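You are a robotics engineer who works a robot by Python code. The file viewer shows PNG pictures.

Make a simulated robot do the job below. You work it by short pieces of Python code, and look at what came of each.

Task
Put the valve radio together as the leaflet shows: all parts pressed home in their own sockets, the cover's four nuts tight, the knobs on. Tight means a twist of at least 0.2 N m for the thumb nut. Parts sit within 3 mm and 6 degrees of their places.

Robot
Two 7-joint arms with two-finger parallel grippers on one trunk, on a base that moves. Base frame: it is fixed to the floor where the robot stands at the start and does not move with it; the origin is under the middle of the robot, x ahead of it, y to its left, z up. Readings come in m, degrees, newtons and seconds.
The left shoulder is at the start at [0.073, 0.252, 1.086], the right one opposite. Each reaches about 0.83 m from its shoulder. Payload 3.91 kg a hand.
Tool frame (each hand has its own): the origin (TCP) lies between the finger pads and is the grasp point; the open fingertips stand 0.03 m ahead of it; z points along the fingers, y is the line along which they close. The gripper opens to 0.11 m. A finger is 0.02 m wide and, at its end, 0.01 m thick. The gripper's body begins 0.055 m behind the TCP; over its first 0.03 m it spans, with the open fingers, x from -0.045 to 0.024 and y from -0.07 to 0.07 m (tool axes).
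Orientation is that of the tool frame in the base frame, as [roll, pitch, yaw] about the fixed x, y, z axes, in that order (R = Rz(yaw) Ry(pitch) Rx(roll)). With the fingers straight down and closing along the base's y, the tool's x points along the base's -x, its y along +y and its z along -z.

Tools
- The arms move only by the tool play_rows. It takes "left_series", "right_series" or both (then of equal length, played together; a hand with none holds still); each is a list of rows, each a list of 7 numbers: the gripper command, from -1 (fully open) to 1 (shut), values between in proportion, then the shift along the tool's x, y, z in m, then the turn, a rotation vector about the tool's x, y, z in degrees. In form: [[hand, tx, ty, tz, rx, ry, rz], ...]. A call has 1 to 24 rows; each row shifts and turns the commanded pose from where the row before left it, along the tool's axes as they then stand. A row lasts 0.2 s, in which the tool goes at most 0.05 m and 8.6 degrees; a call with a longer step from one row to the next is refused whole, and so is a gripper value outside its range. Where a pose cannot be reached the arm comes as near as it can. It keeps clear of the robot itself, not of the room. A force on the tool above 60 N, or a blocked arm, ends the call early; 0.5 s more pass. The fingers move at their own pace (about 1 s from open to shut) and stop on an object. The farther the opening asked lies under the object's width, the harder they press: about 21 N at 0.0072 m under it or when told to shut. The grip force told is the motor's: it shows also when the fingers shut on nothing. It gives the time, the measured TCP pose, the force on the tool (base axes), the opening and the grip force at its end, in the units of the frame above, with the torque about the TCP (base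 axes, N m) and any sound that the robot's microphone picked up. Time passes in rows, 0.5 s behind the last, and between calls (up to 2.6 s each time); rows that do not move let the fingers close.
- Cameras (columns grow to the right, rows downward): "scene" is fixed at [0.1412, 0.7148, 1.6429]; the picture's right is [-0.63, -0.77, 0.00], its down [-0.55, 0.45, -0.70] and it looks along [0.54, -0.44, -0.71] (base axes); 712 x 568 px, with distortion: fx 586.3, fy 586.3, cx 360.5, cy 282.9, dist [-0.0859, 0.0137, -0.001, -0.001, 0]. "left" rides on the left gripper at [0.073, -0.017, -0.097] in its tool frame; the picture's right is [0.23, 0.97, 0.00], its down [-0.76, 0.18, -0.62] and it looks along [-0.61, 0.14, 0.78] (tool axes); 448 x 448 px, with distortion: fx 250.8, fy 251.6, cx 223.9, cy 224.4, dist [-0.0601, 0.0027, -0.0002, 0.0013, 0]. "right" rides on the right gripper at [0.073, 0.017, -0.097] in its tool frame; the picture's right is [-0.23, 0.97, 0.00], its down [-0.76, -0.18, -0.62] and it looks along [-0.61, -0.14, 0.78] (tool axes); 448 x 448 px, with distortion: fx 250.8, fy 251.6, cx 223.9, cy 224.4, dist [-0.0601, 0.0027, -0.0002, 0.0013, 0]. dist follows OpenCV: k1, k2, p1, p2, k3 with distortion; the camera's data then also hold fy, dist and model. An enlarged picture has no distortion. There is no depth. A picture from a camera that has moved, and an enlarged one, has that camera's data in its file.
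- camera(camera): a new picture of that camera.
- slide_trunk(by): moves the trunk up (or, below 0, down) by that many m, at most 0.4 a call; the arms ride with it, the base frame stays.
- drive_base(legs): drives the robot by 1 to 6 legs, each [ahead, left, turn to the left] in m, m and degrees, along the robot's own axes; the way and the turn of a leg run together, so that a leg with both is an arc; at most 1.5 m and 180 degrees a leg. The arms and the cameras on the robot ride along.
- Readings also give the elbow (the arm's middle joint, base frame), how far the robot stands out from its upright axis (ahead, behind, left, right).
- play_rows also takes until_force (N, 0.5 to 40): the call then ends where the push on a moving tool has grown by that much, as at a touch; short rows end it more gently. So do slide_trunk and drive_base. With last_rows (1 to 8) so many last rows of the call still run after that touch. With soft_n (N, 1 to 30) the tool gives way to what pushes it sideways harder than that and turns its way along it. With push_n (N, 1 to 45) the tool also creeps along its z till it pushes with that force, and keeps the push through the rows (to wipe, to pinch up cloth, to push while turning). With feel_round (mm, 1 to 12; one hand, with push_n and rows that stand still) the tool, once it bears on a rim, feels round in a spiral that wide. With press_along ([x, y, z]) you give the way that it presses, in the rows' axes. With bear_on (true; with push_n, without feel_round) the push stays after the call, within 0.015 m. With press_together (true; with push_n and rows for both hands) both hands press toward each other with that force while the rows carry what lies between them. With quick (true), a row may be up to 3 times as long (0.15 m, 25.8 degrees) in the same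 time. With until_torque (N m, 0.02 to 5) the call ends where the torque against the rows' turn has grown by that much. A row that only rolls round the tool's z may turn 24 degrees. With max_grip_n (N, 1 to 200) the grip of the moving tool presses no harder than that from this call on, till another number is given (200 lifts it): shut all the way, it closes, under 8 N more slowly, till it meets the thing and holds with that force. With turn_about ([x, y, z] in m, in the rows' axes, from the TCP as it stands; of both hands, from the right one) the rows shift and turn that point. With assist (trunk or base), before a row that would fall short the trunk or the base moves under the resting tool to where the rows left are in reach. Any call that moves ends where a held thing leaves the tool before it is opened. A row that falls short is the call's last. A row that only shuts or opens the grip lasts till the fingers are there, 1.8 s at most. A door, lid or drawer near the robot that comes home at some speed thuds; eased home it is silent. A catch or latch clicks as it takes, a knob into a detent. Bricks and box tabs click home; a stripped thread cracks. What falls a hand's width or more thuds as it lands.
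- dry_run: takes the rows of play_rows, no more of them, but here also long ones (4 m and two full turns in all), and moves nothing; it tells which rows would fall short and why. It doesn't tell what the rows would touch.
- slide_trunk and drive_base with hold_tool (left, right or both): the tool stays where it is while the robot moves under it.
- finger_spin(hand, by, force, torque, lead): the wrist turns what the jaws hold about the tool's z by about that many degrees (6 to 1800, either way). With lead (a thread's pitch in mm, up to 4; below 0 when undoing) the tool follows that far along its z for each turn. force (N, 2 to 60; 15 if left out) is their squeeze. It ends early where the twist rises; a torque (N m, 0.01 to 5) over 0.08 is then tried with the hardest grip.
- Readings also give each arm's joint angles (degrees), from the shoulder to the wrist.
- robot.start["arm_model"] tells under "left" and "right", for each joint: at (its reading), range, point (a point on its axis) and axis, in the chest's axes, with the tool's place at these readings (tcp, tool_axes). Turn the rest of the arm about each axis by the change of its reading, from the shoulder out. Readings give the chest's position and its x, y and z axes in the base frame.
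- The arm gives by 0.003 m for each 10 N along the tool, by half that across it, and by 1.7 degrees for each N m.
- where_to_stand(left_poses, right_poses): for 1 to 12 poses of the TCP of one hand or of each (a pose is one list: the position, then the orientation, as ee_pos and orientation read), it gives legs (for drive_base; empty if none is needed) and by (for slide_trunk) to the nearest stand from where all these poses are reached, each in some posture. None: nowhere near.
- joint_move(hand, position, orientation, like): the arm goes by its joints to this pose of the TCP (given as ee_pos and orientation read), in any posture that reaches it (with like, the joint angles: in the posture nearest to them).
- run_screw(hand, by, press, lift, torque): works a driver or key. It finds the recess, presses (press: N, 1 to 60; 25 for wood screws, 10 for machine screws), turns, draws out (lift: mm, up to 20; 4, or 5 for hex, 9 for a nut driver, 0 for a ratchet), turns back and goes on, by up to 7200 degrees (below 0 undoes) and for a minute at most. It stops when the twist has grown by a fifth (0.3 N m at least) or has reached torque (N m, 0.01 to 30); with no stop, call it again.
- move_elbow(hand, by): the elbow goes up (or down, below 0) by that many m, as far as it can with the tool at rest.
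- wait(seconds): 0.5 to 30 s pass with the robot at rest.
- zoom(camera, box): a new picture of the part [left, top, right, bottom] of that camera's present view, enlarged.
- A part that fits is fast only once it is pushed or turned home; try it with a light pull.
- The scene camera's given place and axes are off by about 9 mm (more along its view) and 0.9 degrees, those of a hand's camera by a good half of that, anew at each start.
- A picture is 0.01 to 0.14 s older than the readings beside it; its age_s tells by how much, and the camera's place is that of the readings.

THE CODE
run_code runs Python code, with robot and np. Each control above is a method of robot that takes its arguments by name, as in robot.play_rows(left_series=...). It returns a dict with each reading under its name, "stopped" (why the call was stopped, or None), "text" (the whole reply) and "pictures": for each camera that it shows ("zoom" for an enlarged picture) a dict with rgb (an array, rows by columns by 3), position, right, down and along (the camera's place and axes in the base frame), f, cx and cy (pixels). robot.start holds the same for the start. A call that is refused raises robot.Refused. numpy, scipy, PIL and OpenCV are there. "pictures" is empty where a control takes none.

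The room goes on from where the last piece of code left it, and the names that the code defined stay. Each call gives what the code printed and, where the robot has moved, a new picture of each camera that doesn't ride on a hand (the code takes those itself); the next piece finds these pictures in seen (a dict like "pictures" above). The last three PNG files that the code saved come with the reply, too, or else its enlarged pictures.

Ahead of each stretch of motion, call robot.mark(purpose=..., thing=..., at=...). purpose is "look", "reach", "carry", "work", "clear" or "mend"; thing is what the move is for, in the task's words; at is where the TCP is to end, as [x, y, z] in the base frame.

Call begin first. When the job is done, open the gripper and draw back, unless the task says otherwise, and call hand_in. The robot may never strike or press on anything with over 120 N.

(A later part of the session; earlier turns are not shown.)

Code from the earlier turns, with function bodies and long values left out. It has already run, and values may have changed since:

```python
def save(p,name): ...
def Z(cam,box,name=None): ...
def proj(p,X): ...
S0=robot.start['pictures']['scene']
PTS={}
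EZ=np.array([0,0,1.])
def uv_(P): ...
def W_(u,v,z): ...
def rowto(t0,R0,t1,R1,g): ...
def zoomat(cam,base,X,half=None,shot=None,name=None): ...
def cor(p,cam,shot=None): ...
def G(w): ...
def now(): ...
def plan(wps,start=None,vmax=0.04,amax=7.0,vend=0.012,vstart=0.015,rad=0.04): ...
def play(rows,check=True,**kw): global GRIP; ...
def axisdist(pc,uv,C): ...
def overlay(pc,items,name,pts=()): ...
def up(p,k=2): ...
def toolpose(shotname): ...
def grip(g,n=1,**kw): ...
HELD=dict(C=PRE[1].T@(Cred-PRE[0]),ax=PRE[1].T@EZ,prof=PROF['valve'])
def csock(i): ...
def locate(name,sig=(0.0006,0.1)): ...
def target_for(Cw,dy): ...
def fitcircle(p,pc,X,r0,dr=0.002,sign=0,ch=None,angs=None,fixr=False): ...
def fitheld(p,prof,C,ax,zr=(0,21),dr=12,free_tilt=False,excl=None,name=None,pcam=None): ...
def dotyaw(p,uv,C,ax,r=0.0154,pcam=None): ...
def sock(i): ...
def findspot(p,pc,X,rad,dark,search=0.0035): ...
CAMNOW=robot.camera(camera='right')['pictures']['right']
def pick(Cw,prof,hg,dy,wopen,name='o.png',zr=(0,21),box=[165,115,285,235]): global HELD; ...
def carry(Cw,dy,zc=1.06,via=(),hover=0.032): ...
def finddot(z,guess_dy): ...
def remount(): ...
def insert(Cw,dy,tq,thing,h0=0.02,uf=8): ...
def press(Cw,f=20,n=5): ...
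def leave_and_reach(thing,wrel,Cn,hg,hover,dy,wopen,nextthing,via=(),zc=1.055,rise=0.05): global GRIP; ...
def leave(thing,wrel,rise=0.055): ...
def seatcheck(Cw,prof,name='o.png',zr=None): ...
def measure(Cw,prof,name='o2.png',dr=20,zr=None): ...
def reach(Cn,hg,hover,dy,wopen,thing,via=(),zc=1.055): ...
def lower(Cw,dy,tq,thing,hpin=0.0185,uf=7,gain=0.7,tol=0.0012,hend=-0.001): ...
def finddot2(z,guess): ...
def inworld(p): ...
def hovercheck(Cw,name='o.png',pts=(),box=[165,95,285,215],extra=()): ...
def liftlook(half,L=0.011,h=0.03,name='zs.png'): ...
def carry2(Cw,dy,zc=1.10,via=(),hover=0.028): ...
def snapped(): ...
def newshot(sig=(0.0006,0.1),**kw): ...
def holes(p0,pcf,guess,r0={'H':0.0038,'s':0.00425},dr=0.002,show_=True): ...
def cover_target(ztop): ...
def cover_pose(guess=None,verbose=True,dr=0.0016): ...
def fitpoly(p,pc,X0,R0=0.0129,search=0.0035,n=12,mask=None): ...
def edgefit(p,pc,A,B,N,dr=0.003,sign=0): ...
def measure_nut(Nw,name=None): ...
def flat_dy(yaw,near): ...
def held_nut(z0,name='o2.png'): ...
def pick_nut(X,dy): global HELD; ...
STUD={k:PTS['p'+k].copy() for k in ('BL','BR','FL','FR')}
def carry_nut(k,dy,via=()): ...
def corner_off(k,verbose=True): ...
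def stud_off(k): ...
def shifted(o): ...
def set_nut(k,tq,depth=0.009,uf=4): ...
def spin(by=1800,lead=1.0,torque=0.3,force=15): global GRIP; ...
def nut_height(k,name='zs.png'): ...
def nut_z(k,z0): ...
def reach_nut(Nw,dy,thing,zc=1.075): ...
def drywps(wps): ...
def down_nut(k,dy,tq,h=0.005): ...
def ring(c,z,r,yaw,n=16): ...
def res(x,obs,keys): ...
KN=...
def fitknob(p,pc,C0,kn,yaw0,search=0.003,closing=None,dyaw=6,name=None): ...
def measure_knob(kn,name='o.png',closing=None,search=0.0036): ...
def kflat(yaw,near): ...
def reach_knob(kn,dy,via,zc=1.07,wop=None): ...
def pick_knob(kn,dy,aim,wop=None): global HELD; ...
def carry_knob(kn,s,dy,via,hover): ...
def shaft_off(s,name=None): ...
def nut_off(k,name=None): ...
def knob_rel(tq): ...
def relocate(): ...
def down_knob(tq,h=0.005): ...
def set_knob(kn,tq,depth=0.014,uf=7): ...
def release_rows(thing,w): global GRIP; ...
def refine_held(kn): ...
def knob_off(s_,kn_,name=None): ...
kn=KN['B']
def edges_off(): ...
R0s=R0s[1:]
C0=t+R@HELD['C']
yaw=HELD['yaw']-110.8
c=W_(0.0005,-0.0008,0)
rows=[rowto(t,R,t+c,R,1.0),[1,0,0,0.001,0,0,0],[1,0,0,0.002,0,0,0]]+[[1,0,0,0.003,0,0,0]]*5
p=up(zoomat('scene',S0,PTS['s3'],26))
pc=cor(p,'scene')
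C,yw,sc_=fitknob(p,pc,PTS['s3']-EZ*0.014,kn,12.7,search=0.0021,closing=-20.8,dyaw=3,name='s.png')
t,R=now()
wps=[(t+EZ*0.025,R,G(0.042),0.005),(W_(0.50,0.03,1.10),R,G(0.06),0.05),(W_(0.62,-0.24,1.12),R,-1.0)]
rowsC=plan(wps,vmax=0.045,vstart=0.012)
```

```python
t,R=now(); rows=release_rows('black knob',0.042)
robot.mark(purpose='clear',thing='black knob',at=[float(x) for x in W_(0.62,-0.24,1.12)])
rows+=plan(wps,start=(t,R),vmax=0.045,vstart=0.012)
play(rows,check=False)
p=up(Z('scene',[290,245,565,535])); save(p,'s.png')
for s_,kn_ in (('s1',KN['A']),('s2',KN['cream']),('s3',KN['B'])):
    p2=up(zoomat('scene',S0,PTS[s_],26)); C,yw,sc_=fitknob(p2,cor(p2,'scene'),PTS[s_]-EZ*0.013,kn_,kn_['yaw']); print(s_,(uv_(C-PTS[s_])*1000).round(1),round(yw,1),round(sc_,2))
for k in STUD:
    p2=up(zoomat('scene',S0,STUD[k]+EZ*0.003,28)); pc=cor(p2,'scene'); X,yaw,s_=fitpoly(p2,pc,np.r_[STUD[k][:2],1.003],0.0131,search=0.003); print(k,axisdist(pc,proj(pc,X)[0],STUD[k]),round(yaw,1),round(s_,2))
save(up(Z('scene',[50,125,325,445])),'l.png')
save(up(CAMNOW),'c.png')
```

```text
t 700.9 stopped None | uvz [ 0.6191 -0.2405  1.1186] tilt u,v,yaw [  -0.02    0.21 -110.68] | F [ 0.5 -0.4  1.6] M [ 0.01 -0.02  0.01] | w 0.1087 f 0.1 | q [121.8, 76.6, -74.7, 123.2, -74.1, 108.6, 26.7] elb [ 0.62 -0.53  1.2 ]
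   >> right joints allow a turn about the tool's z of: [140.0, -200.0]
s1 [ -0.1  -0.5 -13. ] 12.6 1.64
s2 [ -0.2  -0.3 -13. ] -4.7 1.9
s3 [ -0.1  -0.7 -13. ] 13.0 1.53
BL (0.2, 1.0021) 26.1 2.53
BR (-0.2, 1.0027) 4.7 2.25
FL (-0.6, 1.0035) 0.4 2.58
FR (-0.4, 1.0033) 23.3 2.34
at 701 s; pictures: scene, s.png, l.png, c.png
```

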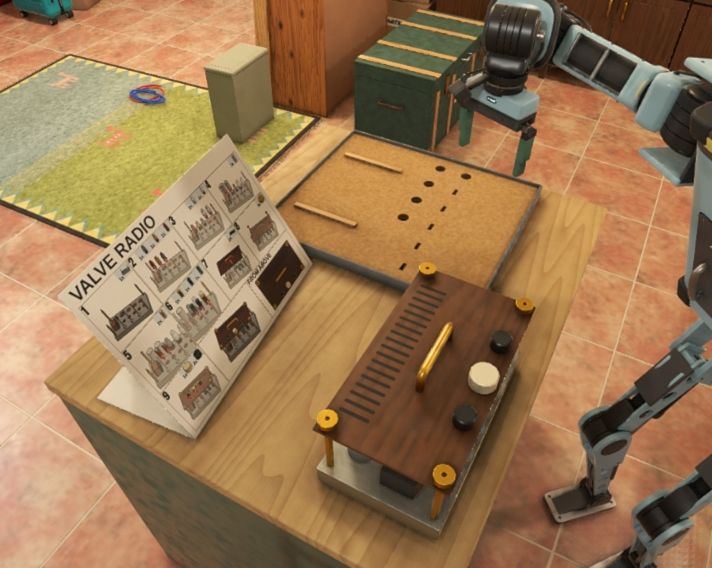

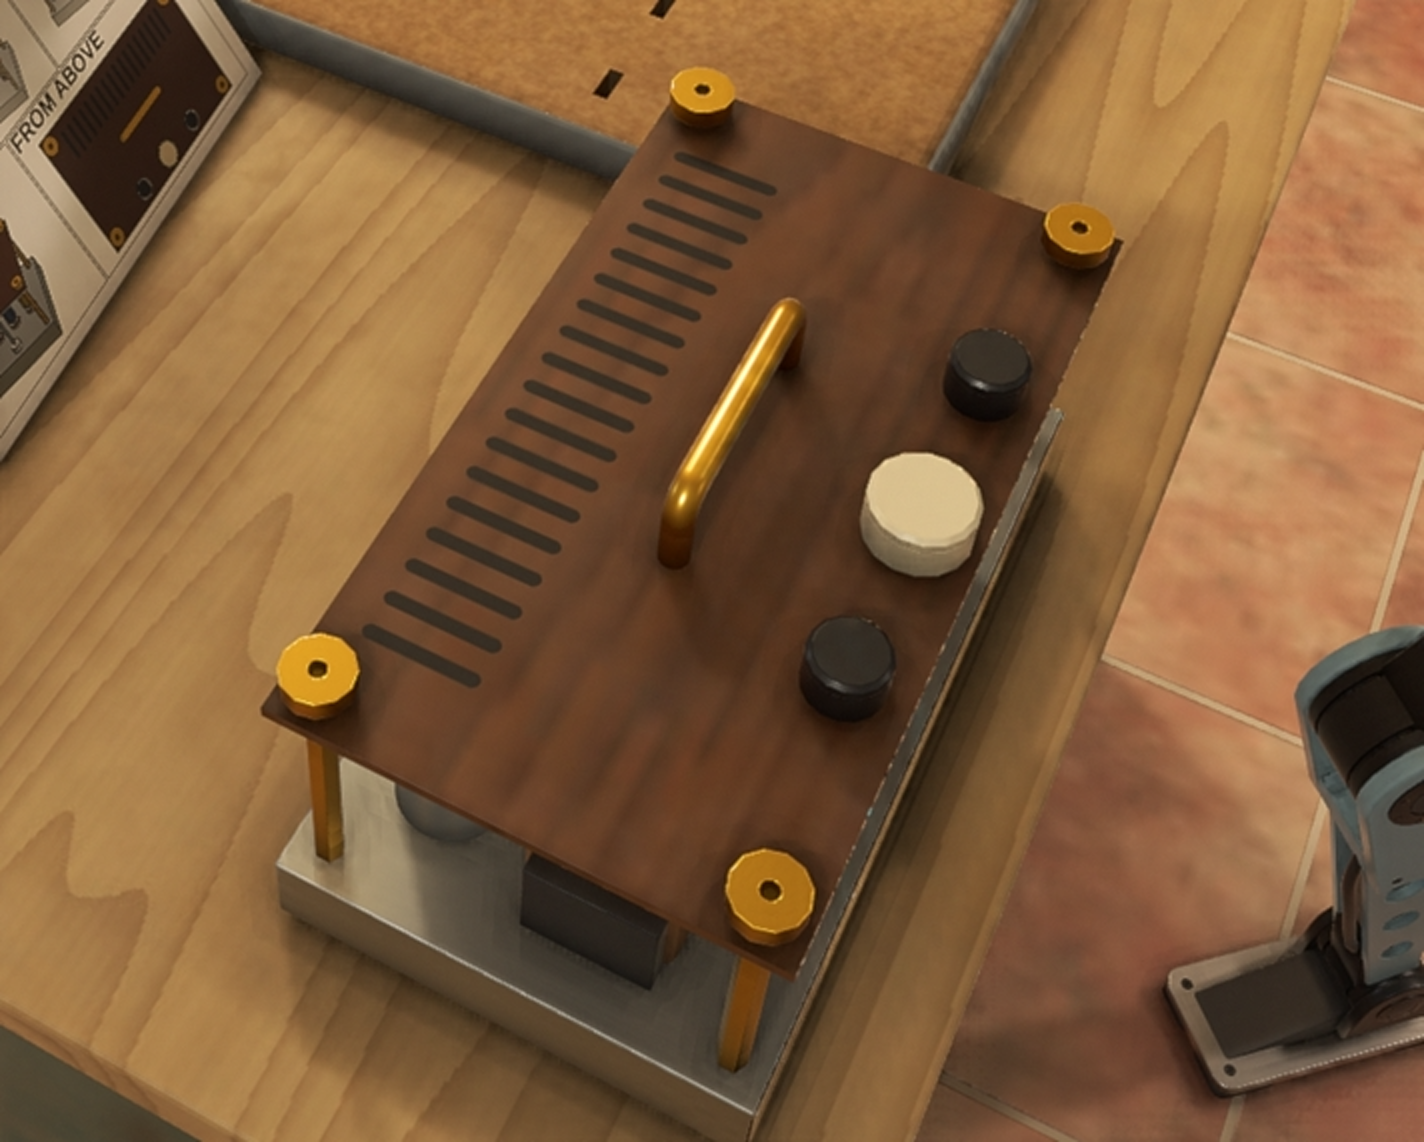

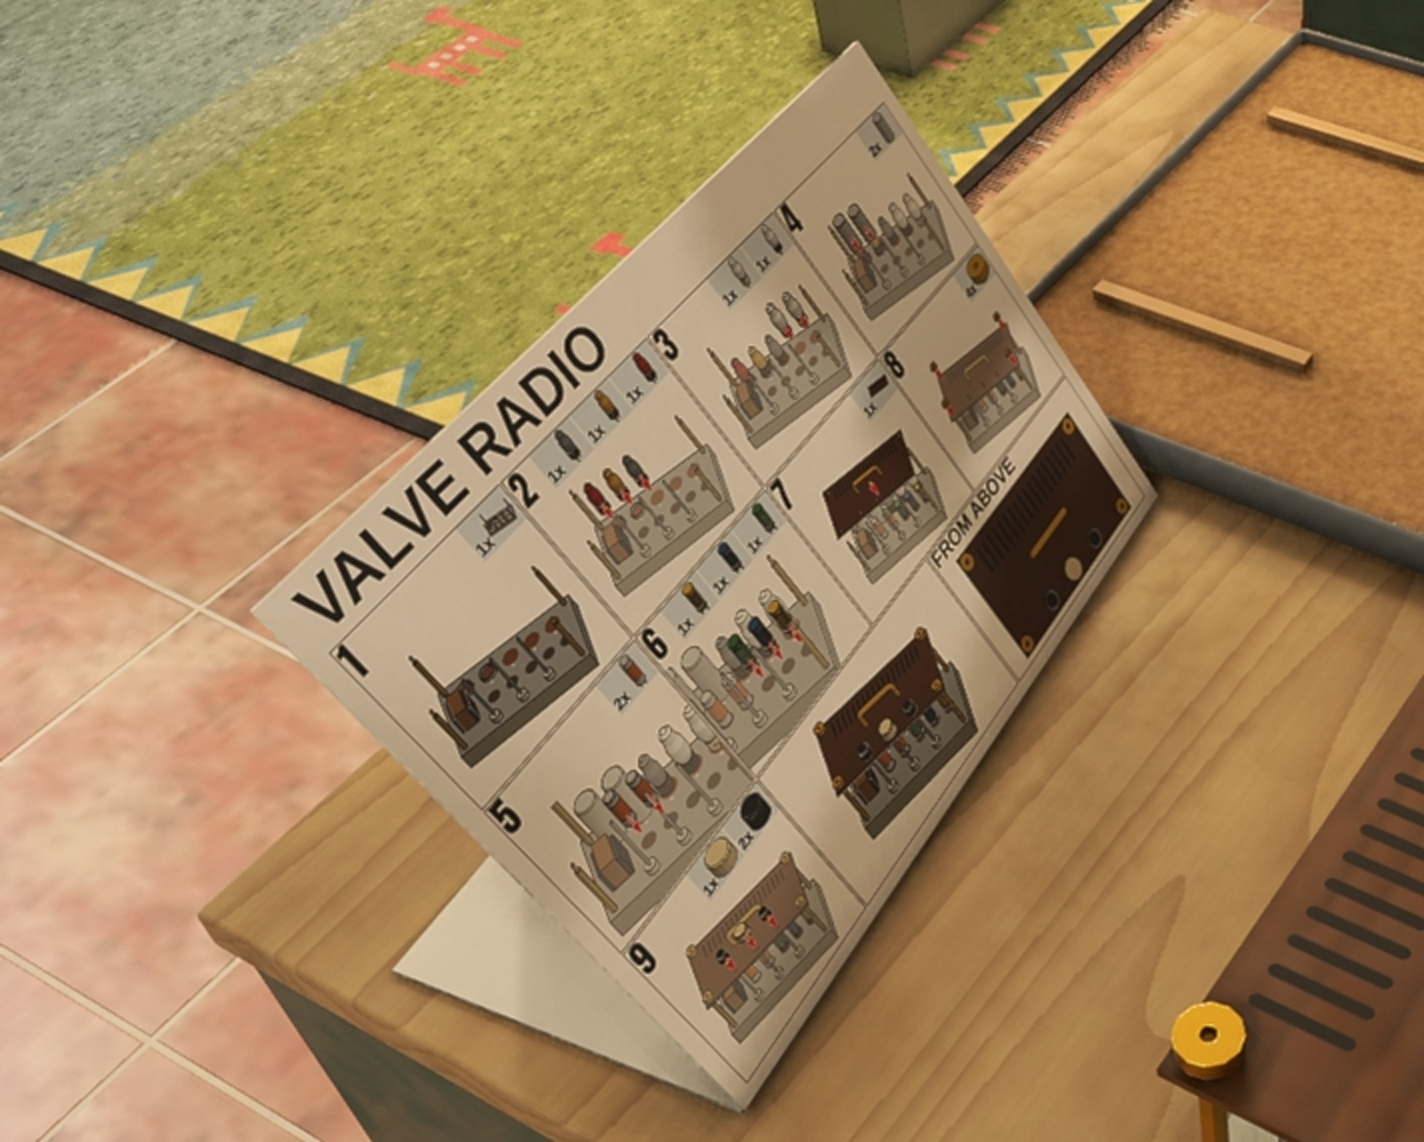

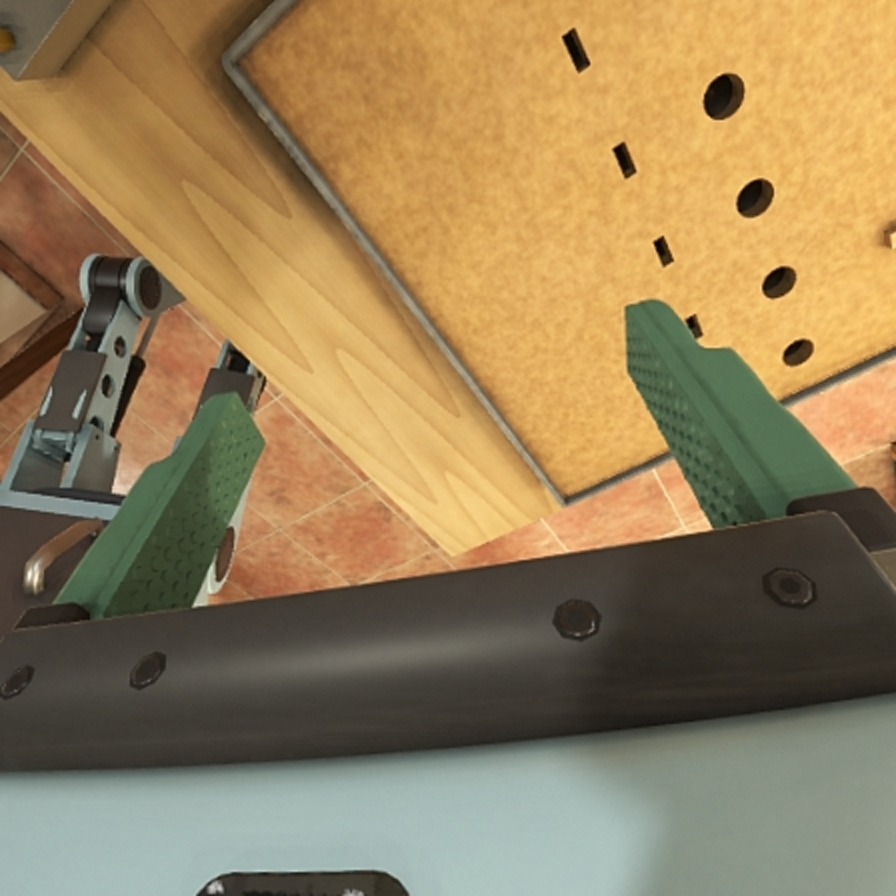

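Request:
hand_in()

```text
Handed in.
```

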